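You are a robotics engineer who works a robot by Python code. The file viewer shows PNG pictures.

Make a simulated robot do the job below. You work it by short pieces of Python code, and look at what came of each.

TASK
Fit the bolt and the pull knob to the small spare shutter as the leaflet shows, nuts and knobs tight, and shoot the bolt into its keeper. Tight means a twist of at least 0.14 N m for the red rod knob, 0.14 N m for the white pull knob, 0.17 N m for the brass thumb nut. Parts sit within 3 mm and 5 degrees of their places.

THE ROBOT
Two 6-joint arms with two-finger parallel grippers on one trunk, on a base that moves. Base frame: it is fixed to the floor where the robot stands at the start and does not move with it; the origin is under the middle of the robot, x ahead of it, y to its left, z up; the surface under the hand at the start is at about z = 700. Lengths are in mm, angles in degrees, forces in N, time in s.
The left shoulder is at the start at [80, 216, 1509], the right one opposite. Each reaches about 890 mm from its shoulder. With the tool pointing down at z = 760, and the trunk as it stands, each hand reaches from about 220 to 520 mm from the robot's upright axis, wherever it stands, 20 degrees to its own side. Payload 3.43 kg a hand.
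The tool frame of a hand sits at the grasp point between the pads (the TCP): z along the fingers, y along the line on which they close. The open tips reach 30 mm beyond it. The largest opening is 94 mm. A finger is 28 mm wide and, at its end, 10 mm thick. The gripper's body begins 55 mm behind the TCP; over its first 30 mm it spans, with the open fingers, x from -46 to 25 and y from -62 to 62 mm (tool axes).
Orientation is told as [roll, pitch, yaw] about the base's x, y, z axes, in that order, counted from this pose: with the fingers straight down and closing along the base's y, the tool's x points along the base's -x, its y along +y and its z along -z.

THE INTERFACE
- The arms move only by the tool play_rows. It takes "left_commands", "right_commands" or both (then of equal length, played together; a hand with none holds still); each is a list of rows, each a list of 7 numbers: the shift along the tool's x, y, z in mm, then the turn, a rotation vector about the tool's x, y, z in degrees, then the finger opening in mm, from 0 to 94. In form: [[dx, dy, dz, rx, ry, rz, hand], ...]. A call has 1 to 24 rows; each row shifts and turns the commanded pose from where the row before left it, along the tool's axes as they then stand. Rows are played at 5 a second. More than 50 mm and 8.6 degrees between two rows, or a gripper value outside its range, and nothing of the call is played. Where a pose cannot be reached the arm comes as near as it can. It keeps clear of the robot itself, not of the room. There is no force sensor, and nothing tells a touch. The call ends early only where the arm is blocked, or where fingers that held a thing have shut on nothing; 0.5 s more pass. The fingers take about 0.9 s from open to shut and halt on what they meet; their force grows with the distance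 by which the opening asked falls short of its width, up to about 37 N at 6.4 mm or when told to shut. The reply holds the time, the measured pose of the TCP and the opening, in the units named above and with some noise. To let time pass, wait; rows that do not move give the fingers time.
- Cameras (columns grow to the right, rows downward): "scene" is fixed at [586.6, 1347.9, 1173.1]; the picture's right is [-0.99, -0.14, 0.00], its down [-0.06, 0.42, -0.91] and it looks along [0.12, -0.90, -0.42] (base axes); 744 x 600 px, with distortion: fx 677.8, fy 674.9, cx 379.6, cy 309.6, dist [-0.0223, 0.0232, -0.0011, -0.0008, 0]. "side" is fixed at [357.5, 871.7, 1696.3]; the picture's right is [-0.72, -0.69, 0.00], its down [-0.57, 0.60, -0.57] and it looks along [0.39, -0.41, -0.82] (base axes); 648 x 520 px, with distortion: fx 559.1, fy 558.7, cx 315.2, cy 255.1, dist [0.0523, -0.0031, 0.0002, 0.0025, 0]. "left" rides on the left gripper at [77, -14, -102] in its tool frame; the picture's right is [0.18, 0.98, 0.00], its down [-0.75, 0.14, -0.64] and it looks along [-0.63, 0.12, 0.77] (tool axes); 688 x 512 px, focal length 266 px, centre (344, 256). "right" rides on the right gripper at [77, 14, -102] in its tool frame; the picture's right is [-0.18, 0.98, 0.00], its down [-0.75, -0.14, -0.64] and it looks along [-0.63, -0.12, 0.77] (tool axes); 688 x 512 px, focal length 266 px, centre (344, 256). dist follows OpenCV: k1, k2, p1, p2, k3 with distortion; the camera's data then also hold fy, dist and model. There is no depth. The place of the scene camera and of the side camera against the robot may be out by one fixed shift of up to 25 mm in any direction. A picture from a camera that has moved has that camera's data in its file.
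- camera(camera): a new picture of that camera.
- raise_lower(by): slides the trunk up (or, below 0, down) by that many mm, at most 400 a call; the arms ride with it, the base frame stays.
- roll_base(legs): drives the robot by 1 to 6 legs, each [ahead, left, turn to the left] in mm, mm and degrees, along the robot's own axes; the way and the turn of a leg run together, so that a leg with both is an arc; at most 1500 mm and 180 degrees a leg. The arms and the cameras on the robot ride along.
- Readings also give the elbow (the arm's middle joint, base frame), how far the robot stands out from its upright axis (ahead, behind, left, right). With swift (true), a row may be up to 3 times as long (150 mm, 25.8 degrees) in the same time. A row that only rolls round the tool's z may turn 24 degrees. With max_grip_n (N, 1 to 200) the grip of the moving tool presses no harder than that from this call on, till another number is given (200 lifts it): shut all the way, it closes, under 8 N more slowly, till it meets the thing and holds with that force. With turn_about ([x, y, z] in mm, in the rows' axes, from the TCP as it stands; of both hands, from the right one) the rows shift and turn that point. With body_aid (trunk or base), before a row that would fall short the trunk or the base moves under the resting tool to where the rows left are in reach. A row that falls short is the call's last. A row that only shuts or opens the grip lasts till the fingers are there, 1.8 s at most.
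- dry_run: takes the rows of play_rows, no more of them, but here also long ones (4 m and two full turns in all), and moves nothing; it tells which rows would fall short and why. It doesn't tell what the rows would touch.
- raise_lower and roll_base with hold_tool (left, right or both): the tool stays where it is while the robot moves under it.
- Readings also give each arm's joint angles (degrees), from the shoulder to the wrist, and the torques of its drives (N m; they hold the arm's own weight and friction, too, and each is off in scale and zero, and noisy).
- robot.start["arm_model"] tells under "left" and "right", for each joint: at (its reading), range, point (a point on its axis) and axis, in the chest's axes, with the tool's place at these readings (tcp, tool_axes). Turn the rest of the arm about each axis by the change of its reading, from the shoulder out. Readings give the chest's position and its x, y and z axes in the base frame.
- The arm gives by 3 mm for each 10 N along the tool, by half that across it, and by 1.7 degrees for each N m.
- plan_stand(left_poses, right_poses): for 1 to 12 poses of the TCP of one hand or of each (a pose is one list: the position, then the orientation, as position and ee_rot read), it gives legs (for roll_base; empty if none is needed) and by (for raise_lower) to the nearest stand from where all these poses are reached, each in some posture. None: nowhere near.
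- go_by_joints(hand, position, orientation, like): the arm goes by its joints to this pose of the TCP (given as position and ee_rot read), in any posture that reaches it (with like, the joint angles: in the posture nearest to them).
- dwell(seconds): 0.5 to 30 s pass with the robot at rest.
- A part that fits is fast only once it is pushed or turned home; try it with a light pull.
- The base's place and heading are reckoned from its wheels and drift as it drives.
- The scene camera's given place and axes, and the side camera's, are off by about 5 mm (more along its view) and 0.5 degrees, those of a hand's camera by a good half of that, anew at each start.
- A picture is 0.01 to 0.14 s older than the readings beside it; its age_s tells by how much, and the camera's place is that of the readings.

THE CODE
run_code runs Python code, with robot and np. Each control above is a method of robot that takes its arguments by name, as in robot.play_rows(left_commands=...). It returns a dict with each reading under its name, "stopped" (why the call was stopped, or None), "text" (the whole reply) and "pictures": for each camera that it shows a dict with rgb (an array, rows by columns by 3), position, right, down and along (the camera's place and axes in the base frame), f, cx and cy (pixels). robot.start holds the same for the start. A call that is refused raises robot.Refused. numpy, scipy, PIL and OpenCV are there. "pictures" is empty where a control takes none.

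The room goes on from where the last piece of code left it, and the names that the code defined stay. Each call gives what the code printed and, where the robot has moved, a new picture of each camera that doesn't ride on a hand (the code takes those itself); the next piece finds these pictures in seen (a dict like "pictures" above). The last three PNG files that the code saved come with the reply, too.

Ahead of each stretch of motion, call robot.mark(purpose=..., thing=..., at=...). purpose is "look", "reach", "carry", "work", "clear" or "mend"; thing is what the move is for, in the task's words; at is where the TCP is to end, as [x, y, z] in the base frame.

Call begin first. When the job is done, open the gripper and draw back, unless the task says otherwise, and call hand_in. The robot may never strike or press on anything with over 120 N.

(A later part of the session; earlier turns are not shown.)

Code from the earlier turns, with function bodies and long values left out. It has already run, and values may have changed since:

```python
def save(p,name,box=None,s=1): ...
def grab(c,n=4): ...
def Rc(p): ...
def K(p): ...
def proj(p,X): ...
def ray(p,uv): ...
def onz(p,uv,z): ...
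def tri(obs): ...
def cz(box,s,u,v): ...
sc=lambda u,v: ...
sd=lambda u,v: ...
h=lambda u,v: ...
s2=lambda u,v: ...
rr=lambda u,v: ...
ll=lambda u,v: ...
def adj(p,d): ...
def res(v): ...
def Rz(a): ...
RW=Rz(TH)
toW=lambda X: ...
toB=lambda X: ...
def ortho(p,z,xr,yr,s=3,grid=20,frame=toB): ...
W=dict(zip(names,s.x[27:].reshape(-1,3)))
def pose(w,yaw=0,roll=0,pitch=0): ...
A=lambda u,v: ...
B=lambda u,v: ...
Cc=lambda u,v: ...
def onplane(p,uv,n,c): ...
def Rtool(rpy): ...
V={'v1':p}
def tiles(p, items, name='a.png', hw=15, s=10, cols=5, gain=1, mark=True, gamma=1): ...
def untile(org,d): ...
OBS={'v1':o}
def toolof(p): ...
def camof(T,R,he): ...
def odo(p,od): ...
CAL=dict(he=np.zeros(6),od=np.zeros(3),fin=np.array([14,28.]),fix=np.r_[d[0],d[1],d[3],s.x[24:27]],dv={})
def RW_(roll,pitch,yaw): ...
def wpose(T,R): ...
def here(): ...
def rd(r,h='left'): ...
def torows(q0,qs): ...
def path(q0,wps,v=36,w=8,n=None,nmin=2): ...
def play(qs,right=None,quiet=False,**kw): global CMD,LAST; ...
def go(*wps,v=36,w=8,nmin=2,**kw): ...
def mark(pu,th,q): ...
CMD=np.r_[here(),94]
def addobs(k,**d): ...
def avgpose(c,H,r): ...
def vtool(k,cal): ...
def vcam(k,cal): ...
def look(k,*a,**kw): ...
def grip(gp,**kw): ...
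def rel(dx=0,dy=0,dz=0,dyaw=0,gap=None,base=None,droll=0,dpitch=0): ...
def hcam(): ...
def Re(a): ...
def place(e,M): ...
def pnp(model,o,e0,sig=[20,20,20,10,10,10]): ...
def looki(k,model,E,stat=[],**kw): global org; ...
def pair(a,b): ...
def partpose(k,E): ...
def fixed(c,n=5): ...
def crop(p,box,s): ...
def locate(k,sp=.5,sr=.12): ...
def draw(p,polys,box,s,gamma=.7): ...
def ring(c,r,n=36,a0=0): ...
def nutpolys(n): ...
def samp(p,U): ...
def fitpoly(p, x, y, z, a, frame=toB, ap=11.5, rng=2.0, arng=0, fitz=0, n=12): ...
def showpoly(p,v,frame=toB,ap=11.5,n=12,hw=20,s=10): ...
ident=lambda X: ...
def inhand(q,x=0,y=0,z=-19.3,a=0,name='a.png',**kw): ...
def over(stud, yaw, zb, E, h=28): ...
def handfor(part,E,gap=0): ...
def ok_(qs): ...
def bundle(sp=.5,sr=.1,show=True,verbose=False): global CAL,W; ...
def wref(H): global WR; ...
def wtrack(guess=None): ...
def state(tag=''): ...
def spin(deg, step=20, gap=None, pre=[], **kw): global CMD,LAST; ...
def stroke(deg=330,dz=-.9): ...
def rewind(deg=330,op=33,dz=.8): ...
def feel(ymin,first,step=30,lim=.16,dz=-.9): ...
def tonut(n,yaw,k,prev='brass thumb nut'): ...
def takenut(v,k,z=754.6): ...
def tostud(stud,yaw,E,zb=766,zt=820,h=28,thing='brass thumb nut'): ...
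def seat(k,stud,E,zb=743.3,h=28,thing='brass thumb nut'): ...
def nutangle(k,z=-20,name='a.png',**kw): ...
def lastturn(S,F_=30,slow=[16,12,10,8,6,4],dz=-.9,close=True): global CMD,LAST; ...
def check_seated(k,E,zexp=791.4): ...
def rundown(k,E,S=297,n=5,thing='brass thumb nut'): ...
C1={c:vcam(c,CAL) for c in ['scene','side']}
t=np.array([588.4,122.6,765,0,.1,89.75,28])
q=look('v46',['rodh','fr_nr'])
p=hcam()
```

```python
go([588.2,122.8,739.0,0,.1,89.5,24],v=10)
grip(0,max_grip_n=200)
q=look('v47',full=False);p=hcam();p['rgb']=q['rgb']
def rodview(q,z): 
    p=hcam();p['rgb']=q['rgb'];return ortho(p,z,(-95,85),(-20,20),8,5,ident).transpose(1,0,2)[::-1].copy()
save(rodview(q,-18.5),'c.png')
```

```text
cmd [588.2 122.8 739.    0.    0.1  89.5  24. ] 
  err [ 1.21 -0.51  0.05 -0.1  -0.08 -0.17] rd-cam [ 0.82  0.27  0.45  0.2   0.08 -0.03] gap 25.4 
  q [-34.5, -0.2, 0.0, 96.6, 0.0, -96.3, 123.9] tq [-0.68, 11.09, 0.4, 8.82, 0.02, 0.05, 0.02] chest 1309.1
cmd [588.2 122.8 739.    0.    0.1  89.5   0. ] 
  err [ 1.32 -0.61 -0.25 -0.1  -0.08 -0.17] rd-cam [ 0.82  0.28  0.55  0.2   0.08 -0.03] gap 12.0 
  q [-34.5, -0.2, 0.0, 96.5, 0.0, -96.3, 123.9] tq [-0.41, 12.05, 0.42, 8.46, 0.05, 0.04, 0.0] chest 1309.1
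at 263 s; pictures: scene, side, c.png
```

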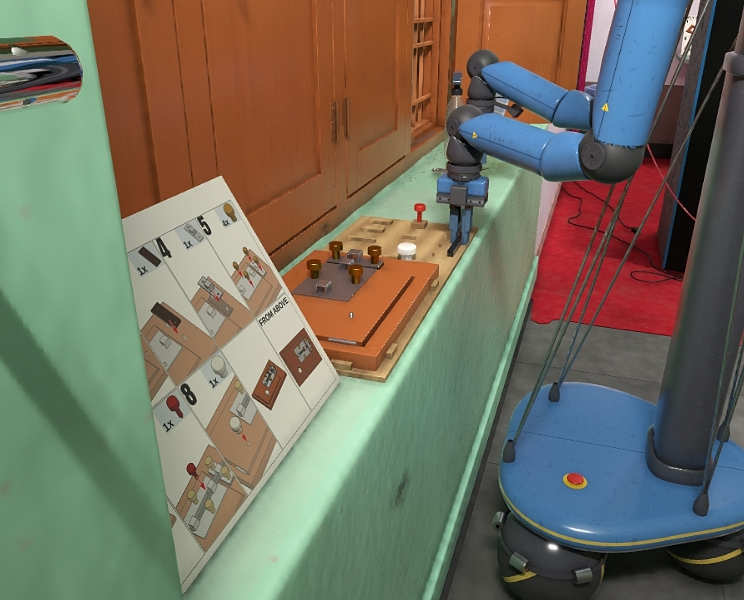

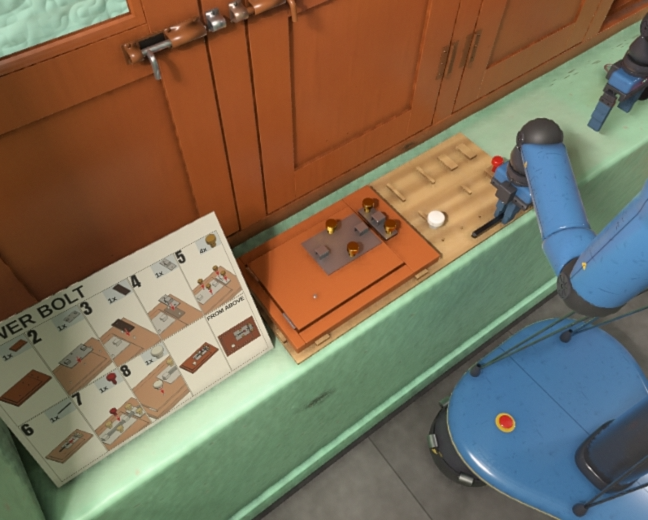

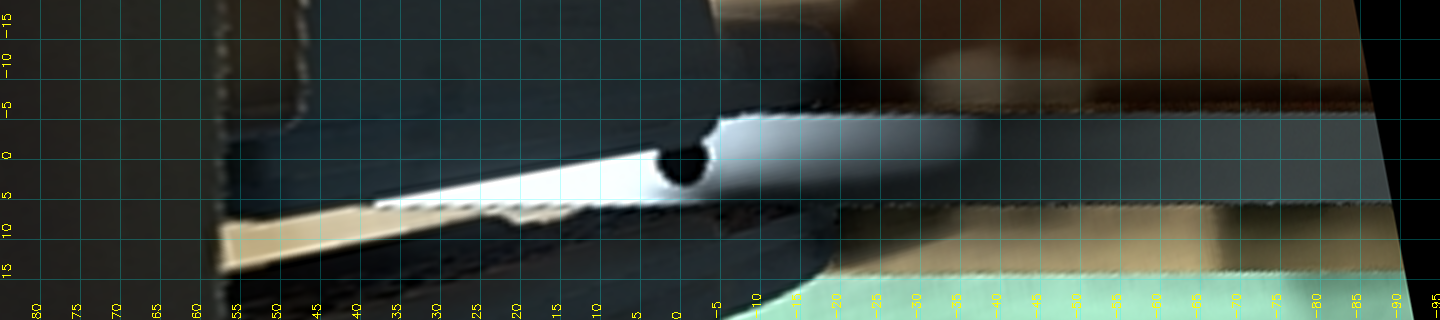

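```python
t=np.array([727.3,632.5,774,0,0,89.6,0]);mark('carry','bolt rod',t)
qs=ok_(path(CMD,[rel(dz=30),rel(dx=10,dy=30,dz=70),[719,540,816,0,0,89.6,0],[727,626,803,0,0,89.6,0],rel(dz=13,base=t),t],v=32))
print(np.array(qs)[:,:3].round().tolist());play(qs)
q=look('v48',['w','lf_nl','fr_nl','tray_nl'])
F={c:fixed(c) for c in ['scene','side']}
a_=rodview(q,-18.5);b_=np.hstack([crop(F['scene'],(270,255,360,345),8),crop(F['side'],(250,215,340,305),8)])
save(np.vstack([a_,b_]),'c.png')
```

```text
[[588.0, 123.0, 754.0], [589.0, 126.0, 783.0], [597.0, 149.0, 808.0], [605.0, 173.0, 810.0], [614.0, 198.0, 811.0], [624.0, 226.0, 812.0], [635.0, 255.0, 813.0], [647.0, 286.0, 814.0], [659.0, 318.0, 815.0], [670.0, 351.0, 815.0], [681.0, 384.0, 815.0], [692.0, 418.0, 816.0], [701.0, 451.0, 816.0], [709.0, 485.0, 816.0], [716.0, 517.0, 816.0], [720.0, 549.0, 816.0], [724.0, 586.0, 813.0], [726.0, 617.0, 807.0], [727.0, 632.0, 789.0], [727.0, 632.0, 774.0]]
cmd [727.3 632.5 774.    0.    0.   89.6   0. ] 
  err [ 1.85  0.59  0.62  0.01 -0.01 -0.32] rd-cam [-0.54  0.55  0.68 -0.01  0.11  0.02] gap 12.0 
  q [35.6, 29.9, 0.0, 60.9, 0.0, -90.8, 53.8] tq [-0.84, 25.53, 0.39, 9.38, 0.01, -0.06, 0.03] chest 1309.1
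at 268 s; pictures: scene, side, b.png, a.png, c.png
```

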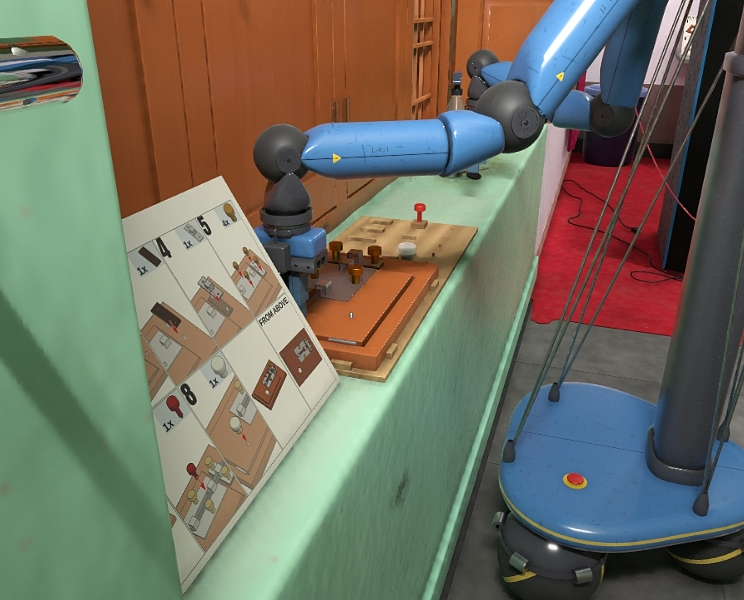

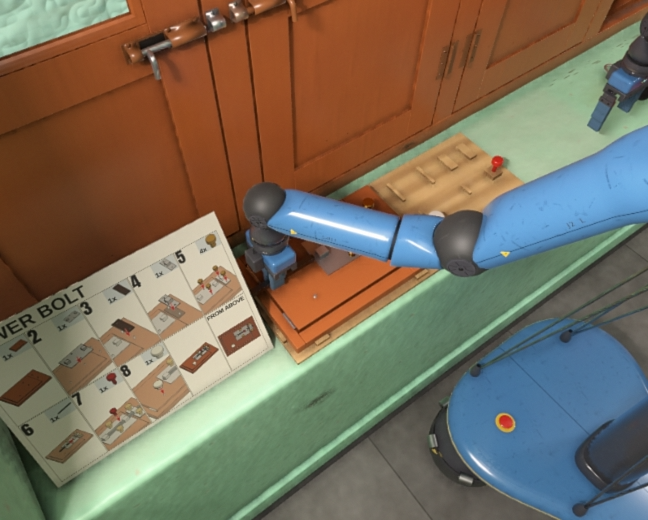

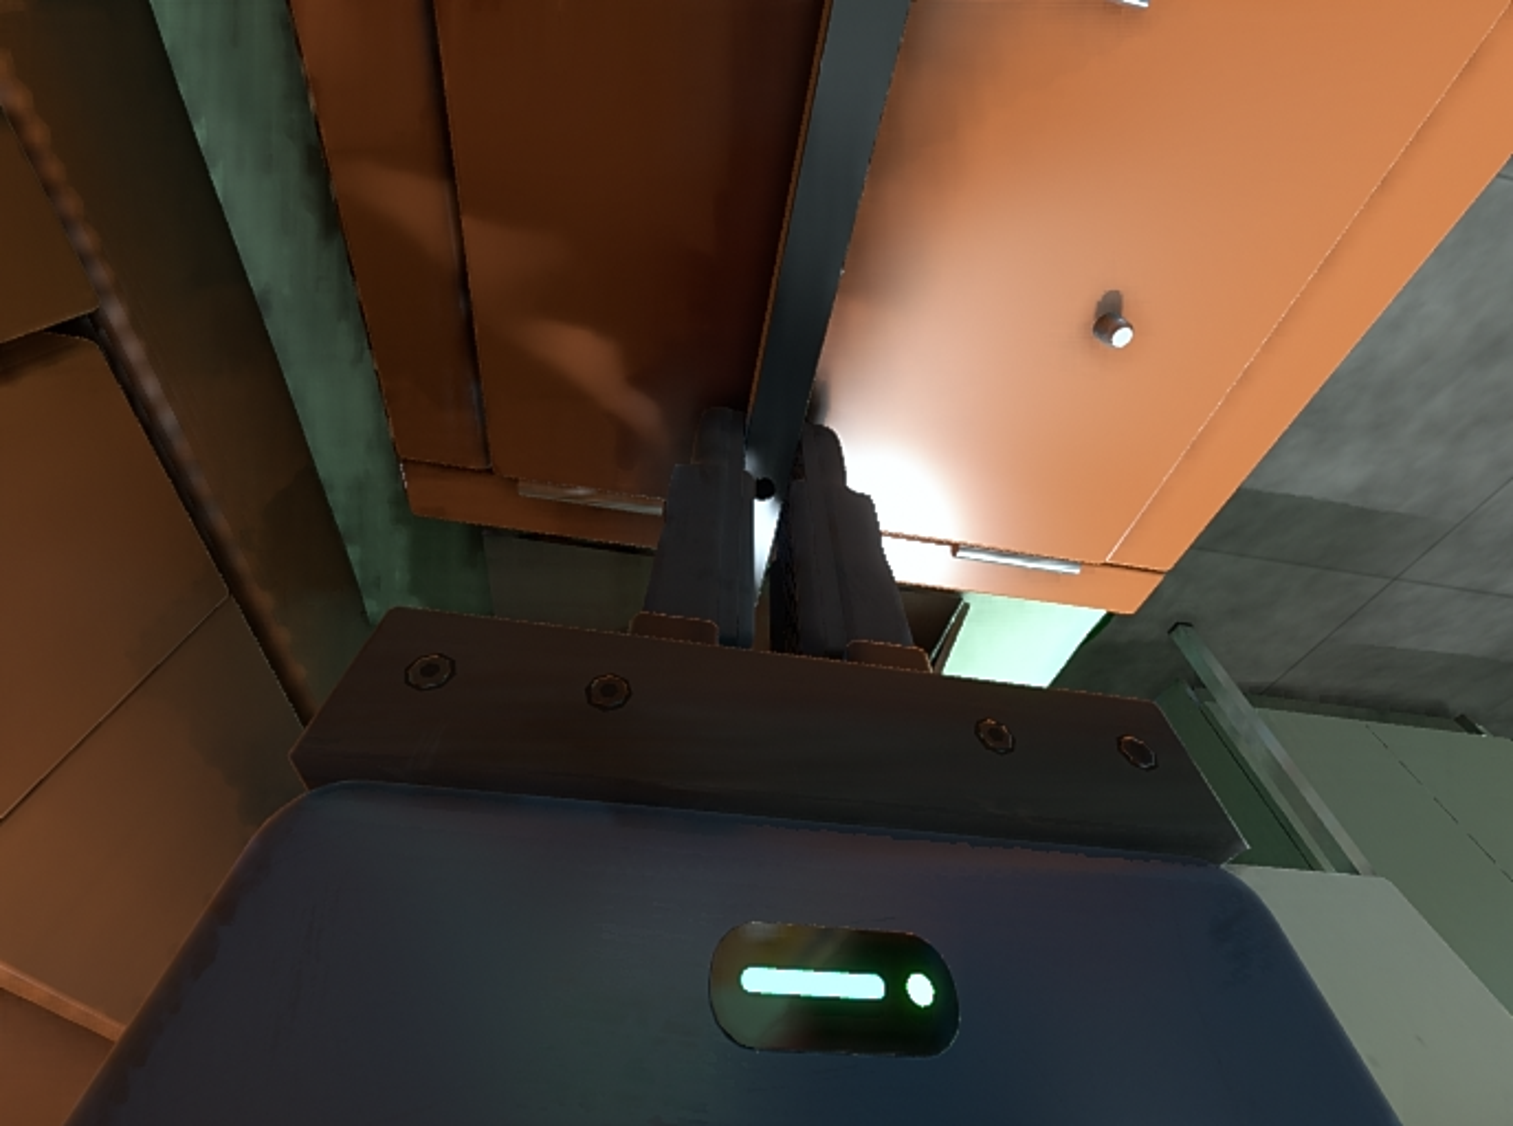

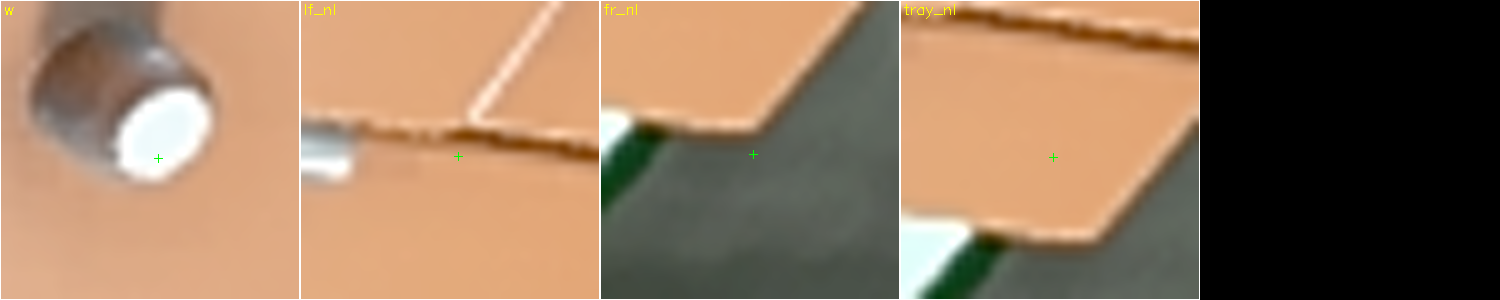

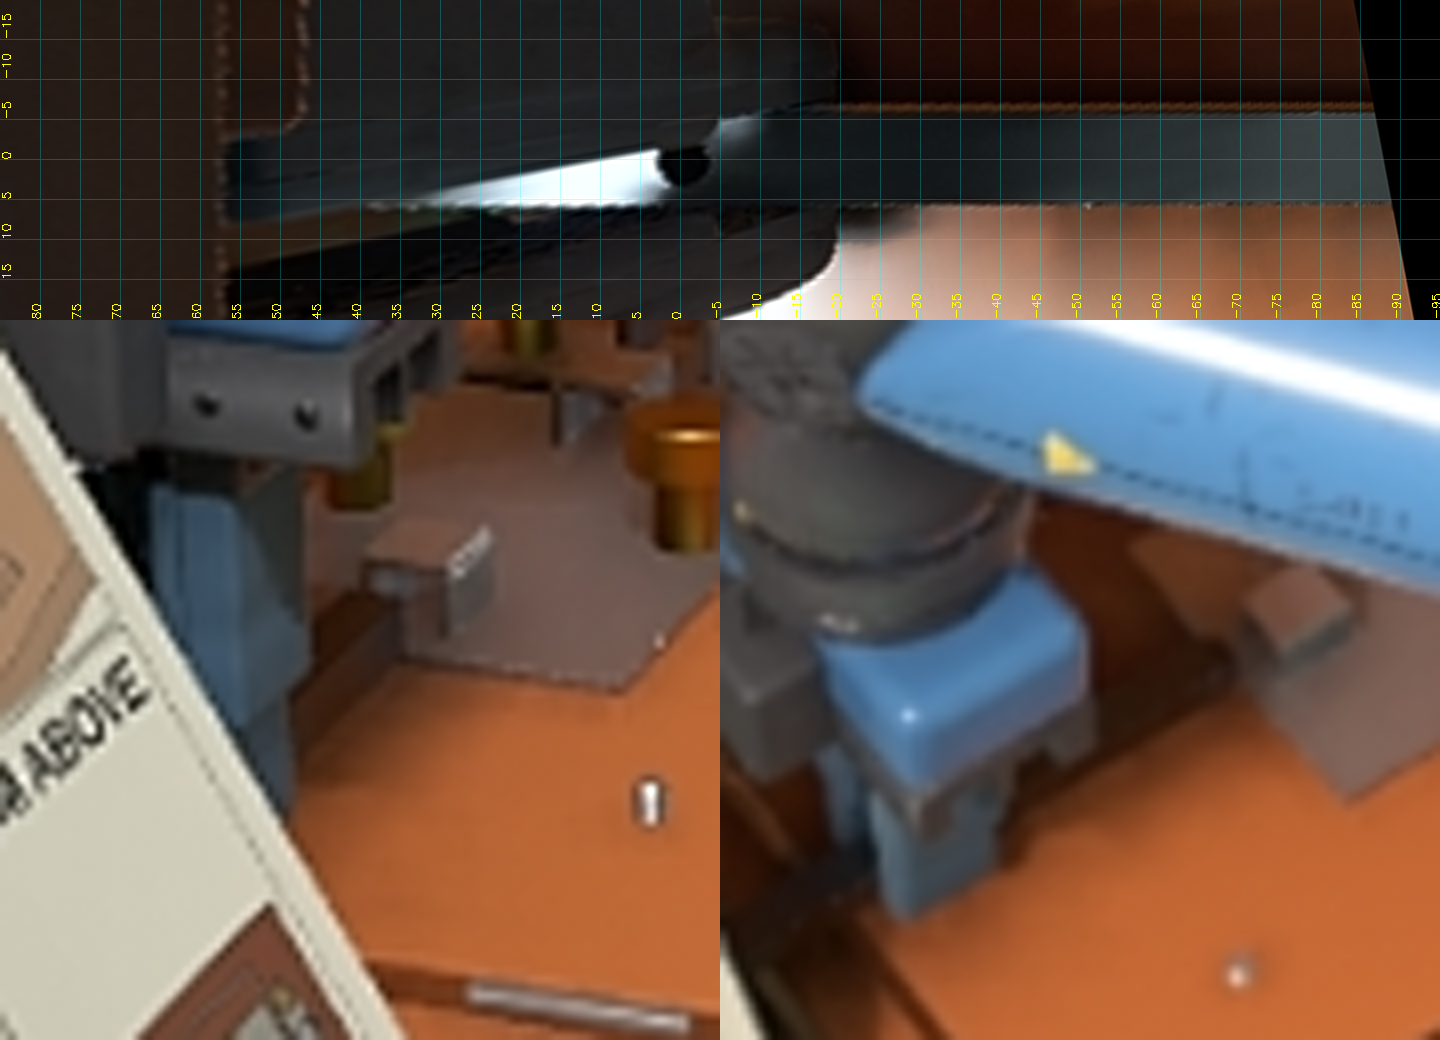

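```python
addobs('v48',w=(163,134),lf_nl=(469,125),fr_nl=(760,131))
X,e=tri([(vcam('v16',CAL),Cc(1484,406)),(vcam('v19',CAL),Cc(531,387)),(vcam('v20',CAL),Cc(508,407)),(vcam('v12',CAL),Cc(1467,433))]);print(toW(X),e);W['P_nl']=X
OBS['v48']['P_nl']=Cc(1148,7)
H=locate('v48',sp=.8);print(H)
print('tip axis',place(H,[-95.5,0,-24.5]),'grip axis',place(H,[0,0,-24.5]))
def sq(x,h): return toB(place(H,[[x,-h,-24.5-h],[x,h,-24.5-h],[x,h,-24.5+h],[x,-h,-24.5+h]]))
gd=toB([[717,529.6,741],[736,529.6,741],[736,529.6,756],[717,529.6,756]])
save(draw(F['scene'],[sq(-90,6),sq(-40,6),gd],(295,270,345,320),18,.6),'a.png')
```

```text
[678.64 537.7  740.26] [array([ 0.5, -0.6]), array([ 0.2, -0.5]), array([ 0.3, -0.1]), array([1.1, 0.3])]
v48 pose-cmd [ 1.02  1.85  1.29  0.04 -0.03 -0.31] res px [ 0.3 -1.  -0.4  0.8 -0.   0.1 -0.   0.1]
[728.32 634.35 775.29   0.04  -0.03  89.29]
tip axis [727.11 538.87 750.75] grip axis [728.3  634.37 750.79]
at 268 s; pictures: a.png
```

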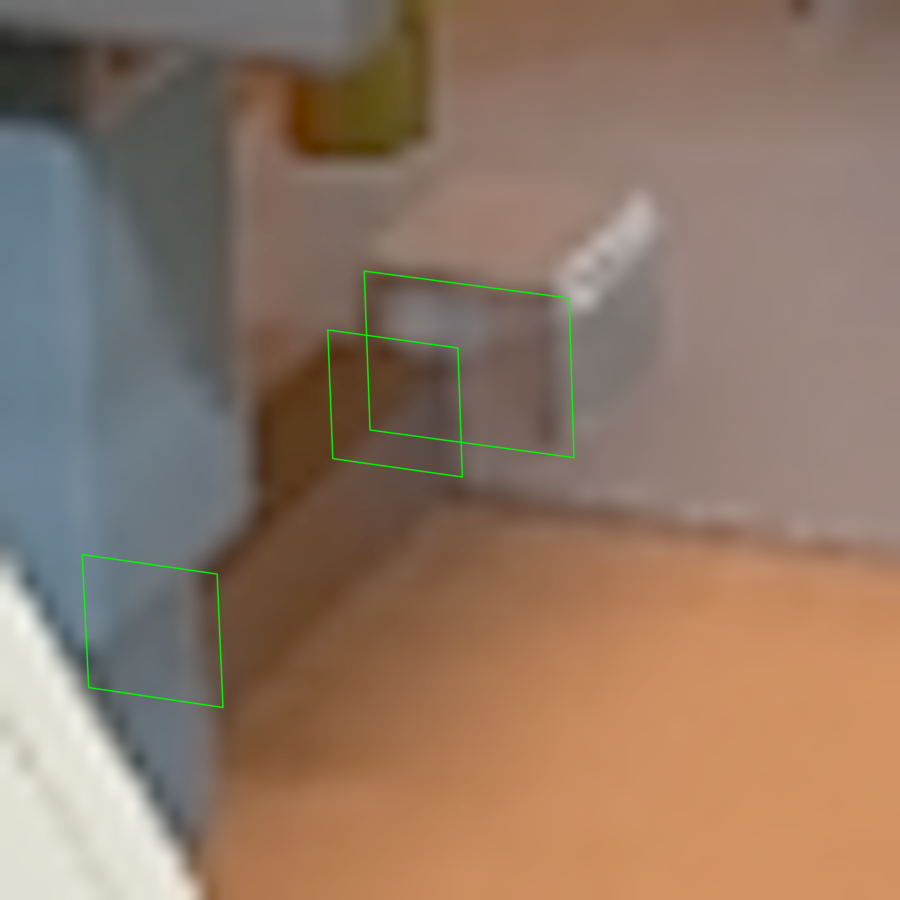

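```python
mark('work','bolt rod',[726.7,548,771.7])
a=rel(dx=-.9,dy=-2,dz=-3.1,dyaw=.3)
play([rel(dx=-.6,dz=-2,dyaw=.2),a]+[rel(dx=-.007*s_,dy=-s_,base=a) for s_ in (3,6,9,12,16,21,27,32)])
q=look('v49',['w','lf_nl','fr_nl','P_nl'])
F={c:fixed(c) for c in ['scene','side']}
a_=rodview(q,-18.5);b_=np.hstack([crop(F['scene'],(270,255,360,345),8),crop(F['side'],(270,205,360,295),8)])
save(np.vstack([a_,b_]),'c.png')
```

```text
cmd [726.18 598.5  770.9    0.     0.    89.9    0.  ] 
  err [ 1.17 -0.7   0.23 -0.15  0.02 -0.03] rd-cam [ 0.67  0.17  1.07  0.15 -0.02 -0.07] gap 12.0 
  q [32.5, 25.9, 0.0, 67.0, 0.1, -92.8, 57.4] tq [-0.07, 23.81, 0.41, 9.29, 0.0, 0.01, -0.05] chest 1309.1
at 270 s; pictures: scene, side, b.png, a.png, c.png
```

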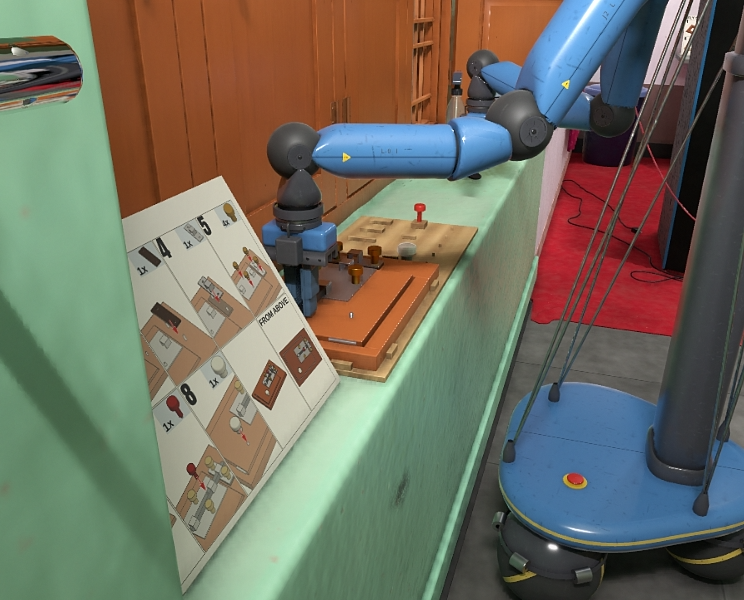

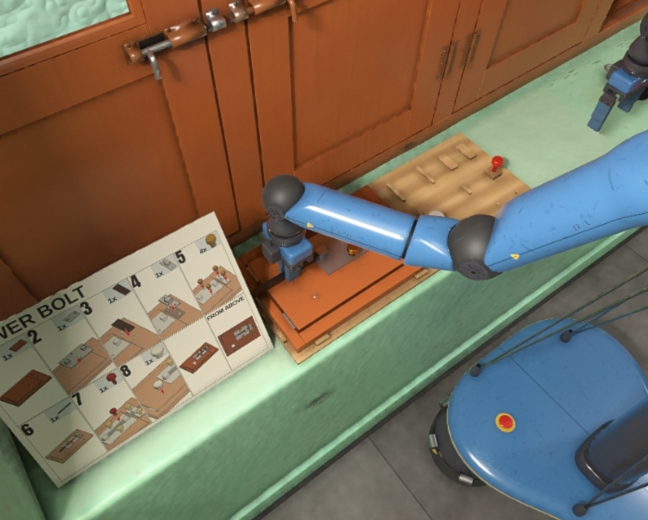

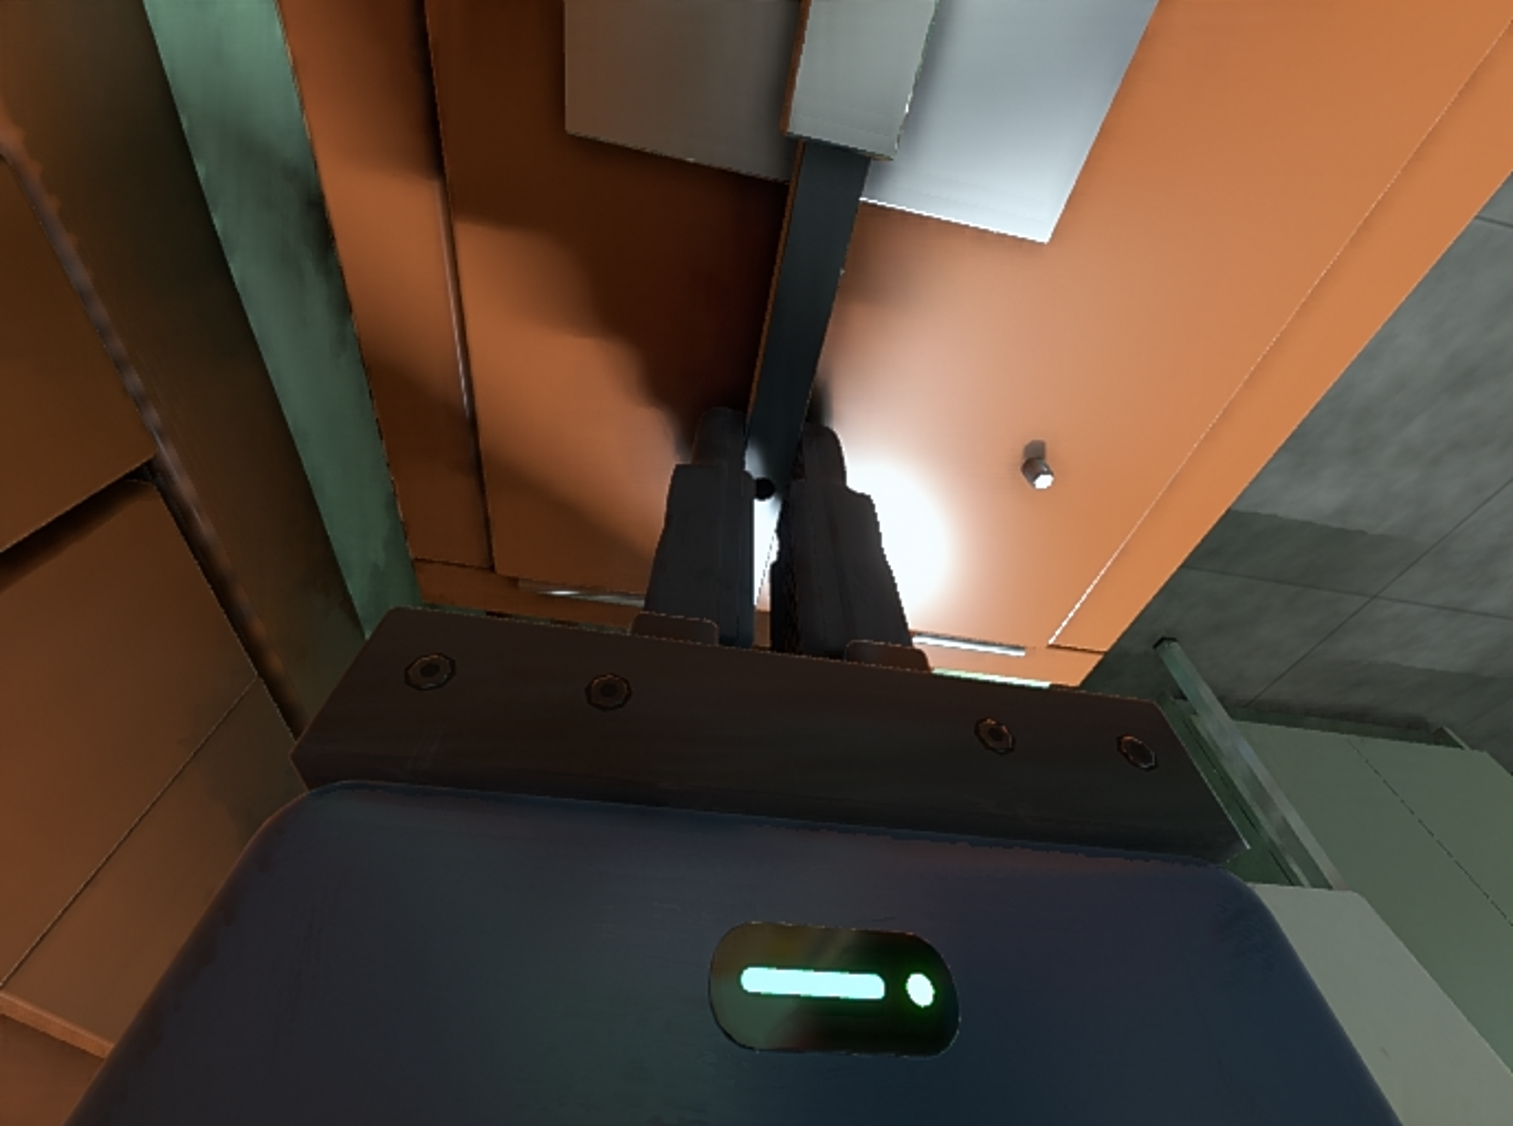

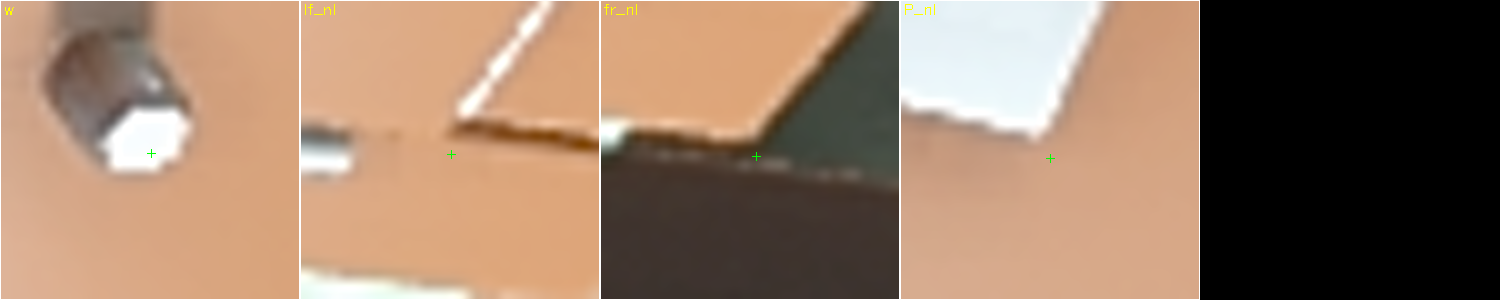

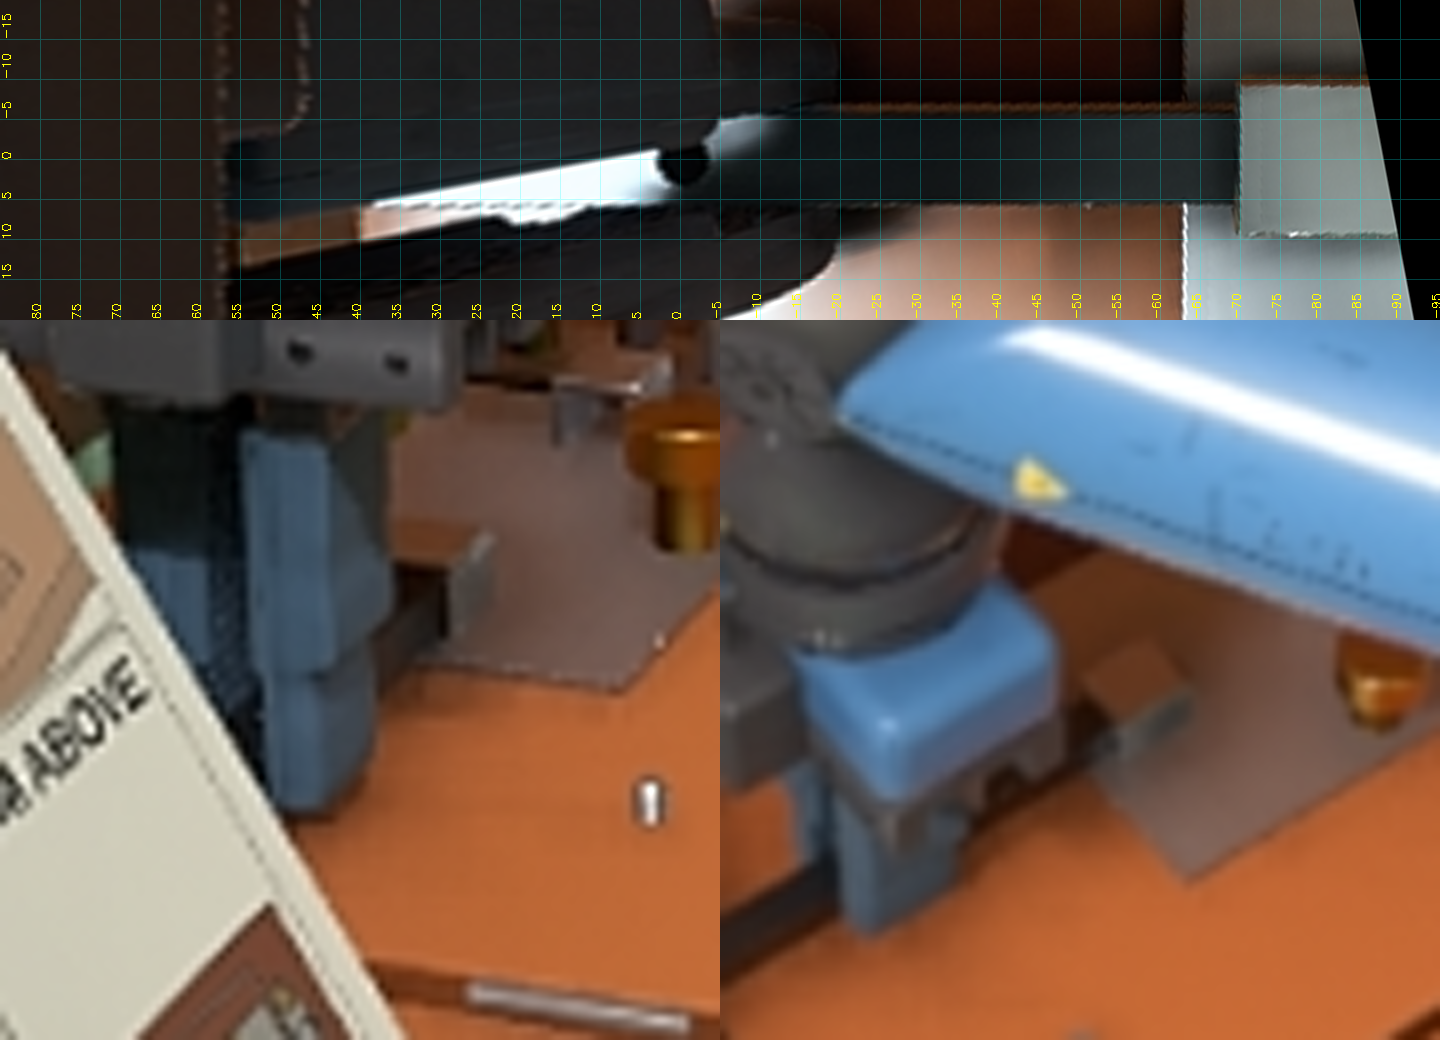

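```python
mark('work','bolt rod',rel(dy=-51))
e=go(rel(dx=-.36,dy=-51),v=11)
q=look('v50',full=False);a_=rodview(q,-18.5)
assert abs(e[1])<3.5
mark('reach','bolt rod',rel(dy=57))
play([rel(gap=22)],quiet=True)
go(rel(dx=.4,dy=57,dz=-.8),v=20)
q=look('v51',['w','lf_nl','fr_nl','P_nl'])
F={c:fixed(c) for c in ['scene','side']}
b_=np.hstack([crop(F['scene'],(270,245,360,335),8),crop(F['side'],(270,205,360,295),8)])
save(np.vstack([a_,rodview(q,-19.2),b_]),'c.png')
```

```text
cmd [725.82 547.5  770.9    0.     0.    89.9    0.  ] 
  err [ 0.76 -0.88  0.78 -0.12 -0.01  0.08] rd-cam [ 0.93  1.07 -0.28  0.02  0.01 -0.18] gap 12.0 
  q [27.5, 21.1, 0.0, 74.3, 0.1, -95.4, 62.5] tq [-0.14, 20.88, 0.5, 7.65, 0.17, -0.23, -0.1] chest 1309.2
cmd [726.22 604.5  770.1    0.     0.    89.9   22.  ] 
  err [ 1.59  0.64  0.79 -0.04  0.07 -0.01] rd-cam [-0.28 -0.55  0.61 -0.06  0.03 -0.09] gap 21.6 
  q [33.1, 26.6, 0.0, 65.6, 0.1, -92.2, 56.9] tq [-0.82, 22.39, 0.45, 8.58, -0.04, 0.02, 0.03] chest 1309.1
at 274 s; pictures: scene, side, b.png, a.png, c.png
```

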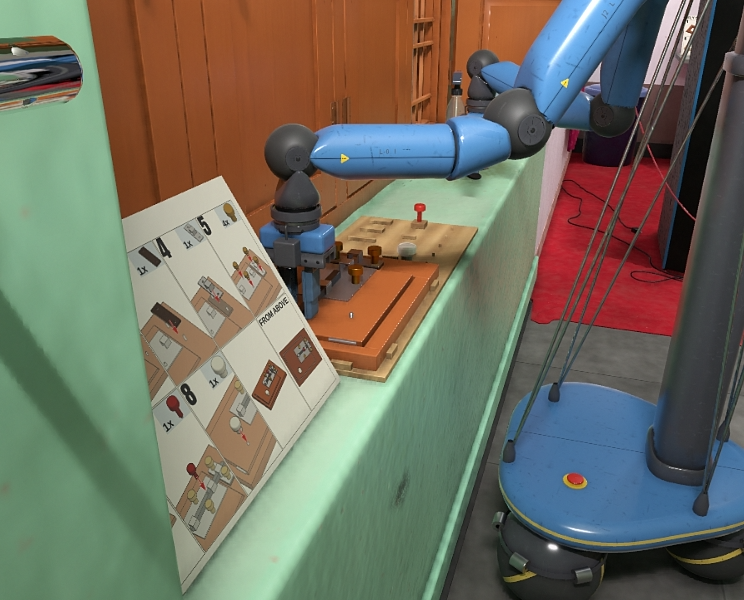

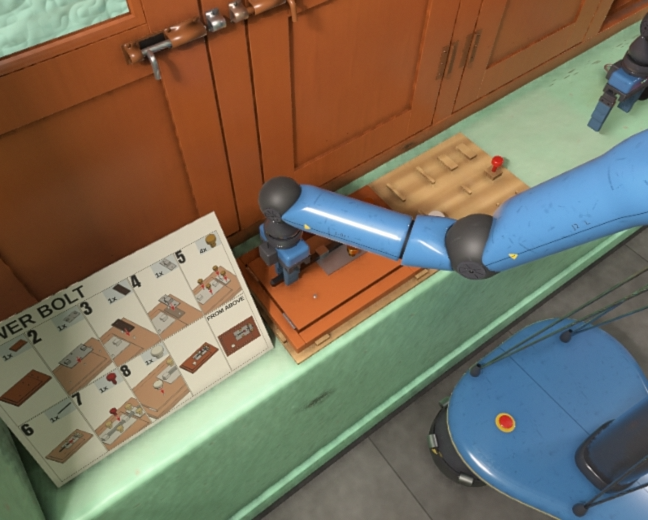

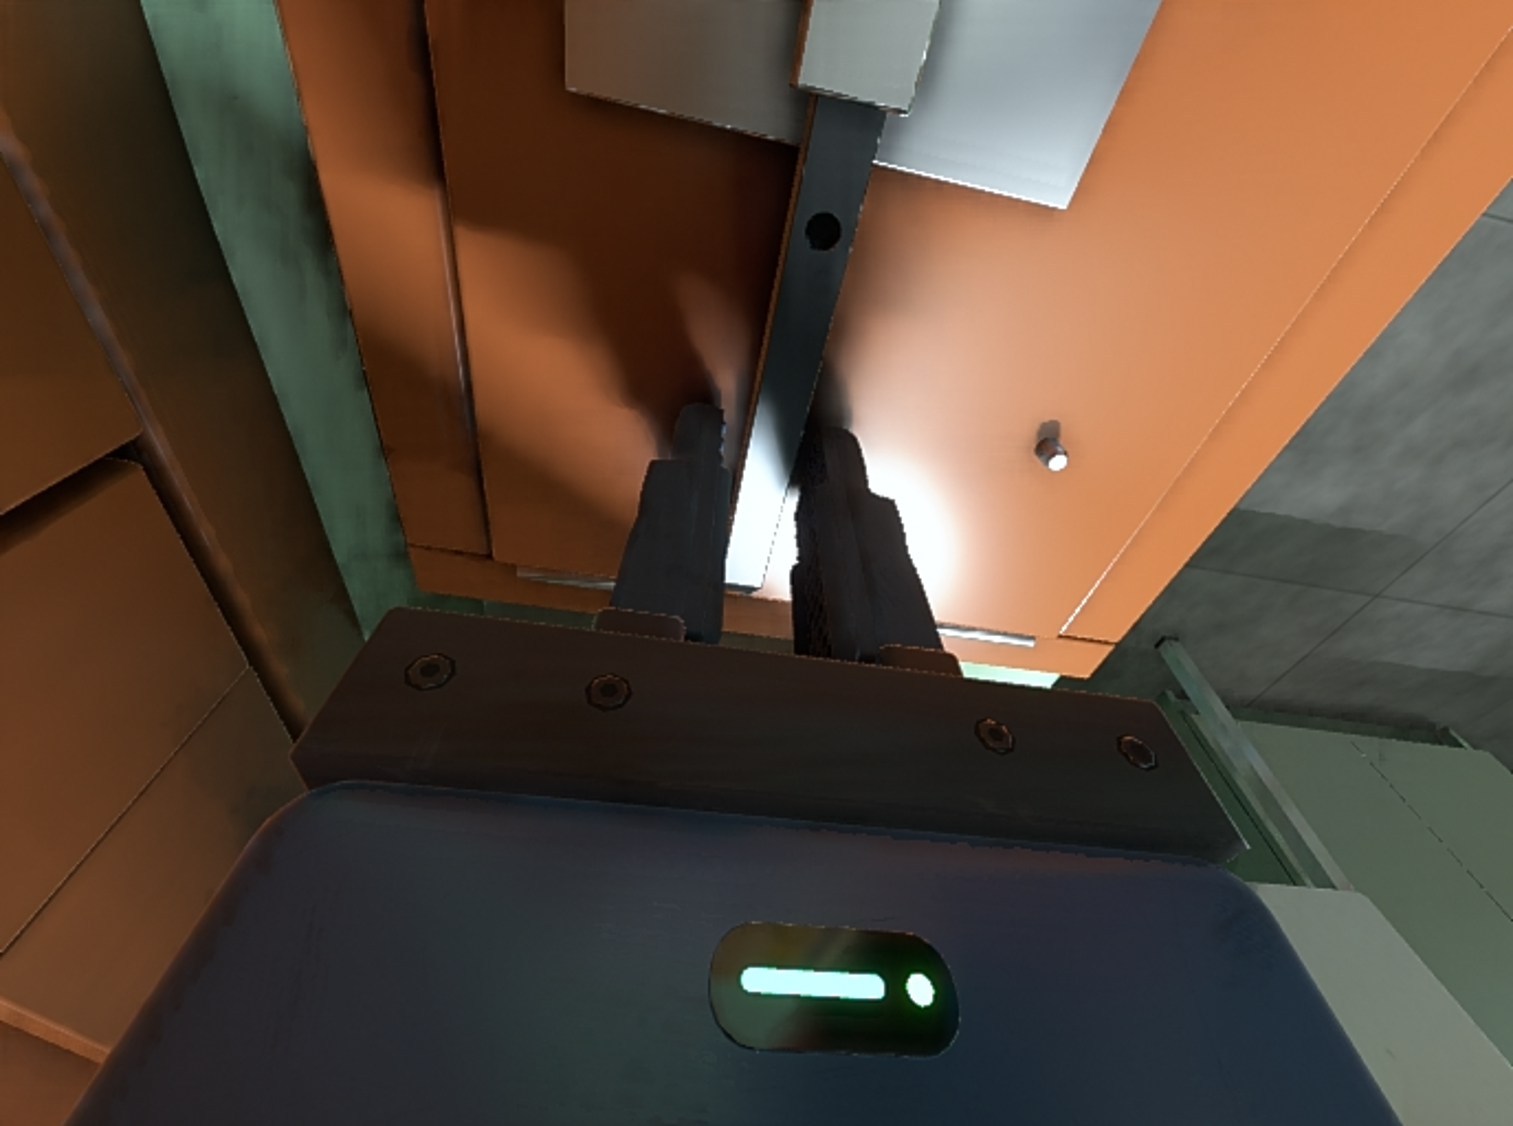

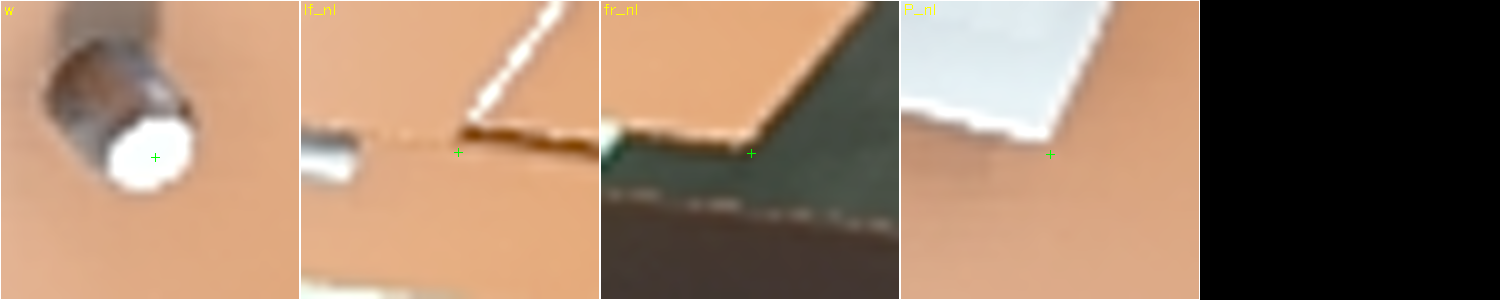

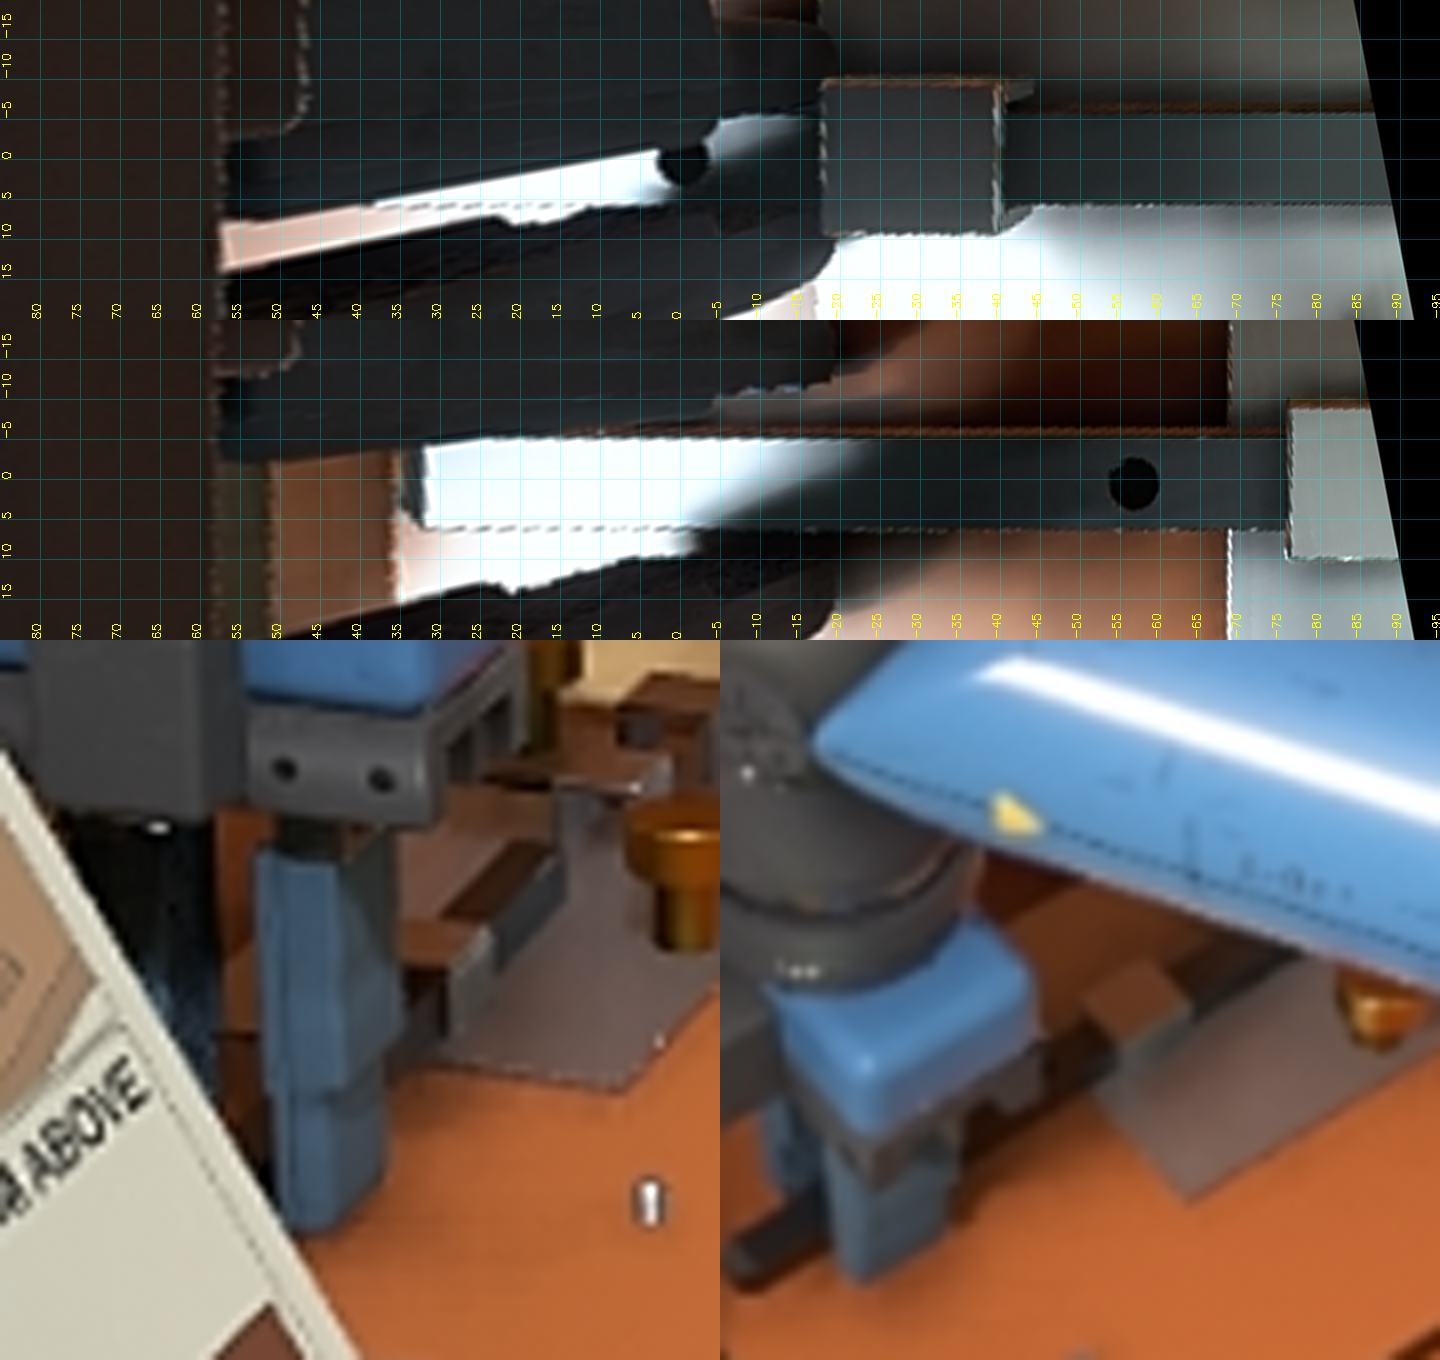

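```python
grip(0,max_grip_n=12)
mark('work','bolt rod',rel(dy=-56.5,dz=1.4))
a=rel(dx=-.2,dy=-3,dz=1.4,dpitch=-1.0)
play([a]+[rel(dx=-.007*s_,dy=-s_,base=a) for s_ in (7,14,20,24,27,30,34,40,46,51,53.5)])
q=look('v52',['w','P_nl'])
F={c:fixed(c) for c in ['scene','side']}
b_=np.hstack([crop(F['scene'],(290,235,380,325),8),crop(F['side'],(290,195,380,285),8)])
save(np.vstack([rodview(q,-19.6),b_]),'c.png')
```

```text
cmd [726.22 604.5  770.1    0.     0.    89.9    0.  ] 
  err [ 1.12 -1.72 -0.32  0.15 -0.32 -0.03] rd-cam [ 0.36  0.93  1.92 -0.05  0.22  0.13] gap 12.1 
  q [32.9, 26.5, 0.0, 65.6, -0.3, -92.1, 57.0] tq [-0.35, 22.6, 0.41, 8.68, 0.0, 0.03, 0.0] chest 1309.2
cmd [725.64 548.   771.5    0.    -1.    89.9    0.  ] 
  err [ 1.61 -0.93  0.38  0.17 -0.42  0.01] rd-cam [-0.5   0.28  0.62 -0.07  0.02 -0.21] gap 12.1 
  q [26.9, 20.9, 0.0, 74.8, -1.3, -95.1, 62.9] tq [-0.43, 22.29, 0.39, 8.67, 0.13, -0.02, -0.02] chest 1309.1
at 278 s; pictures: scene, side, b.png, a.png, c.png
```

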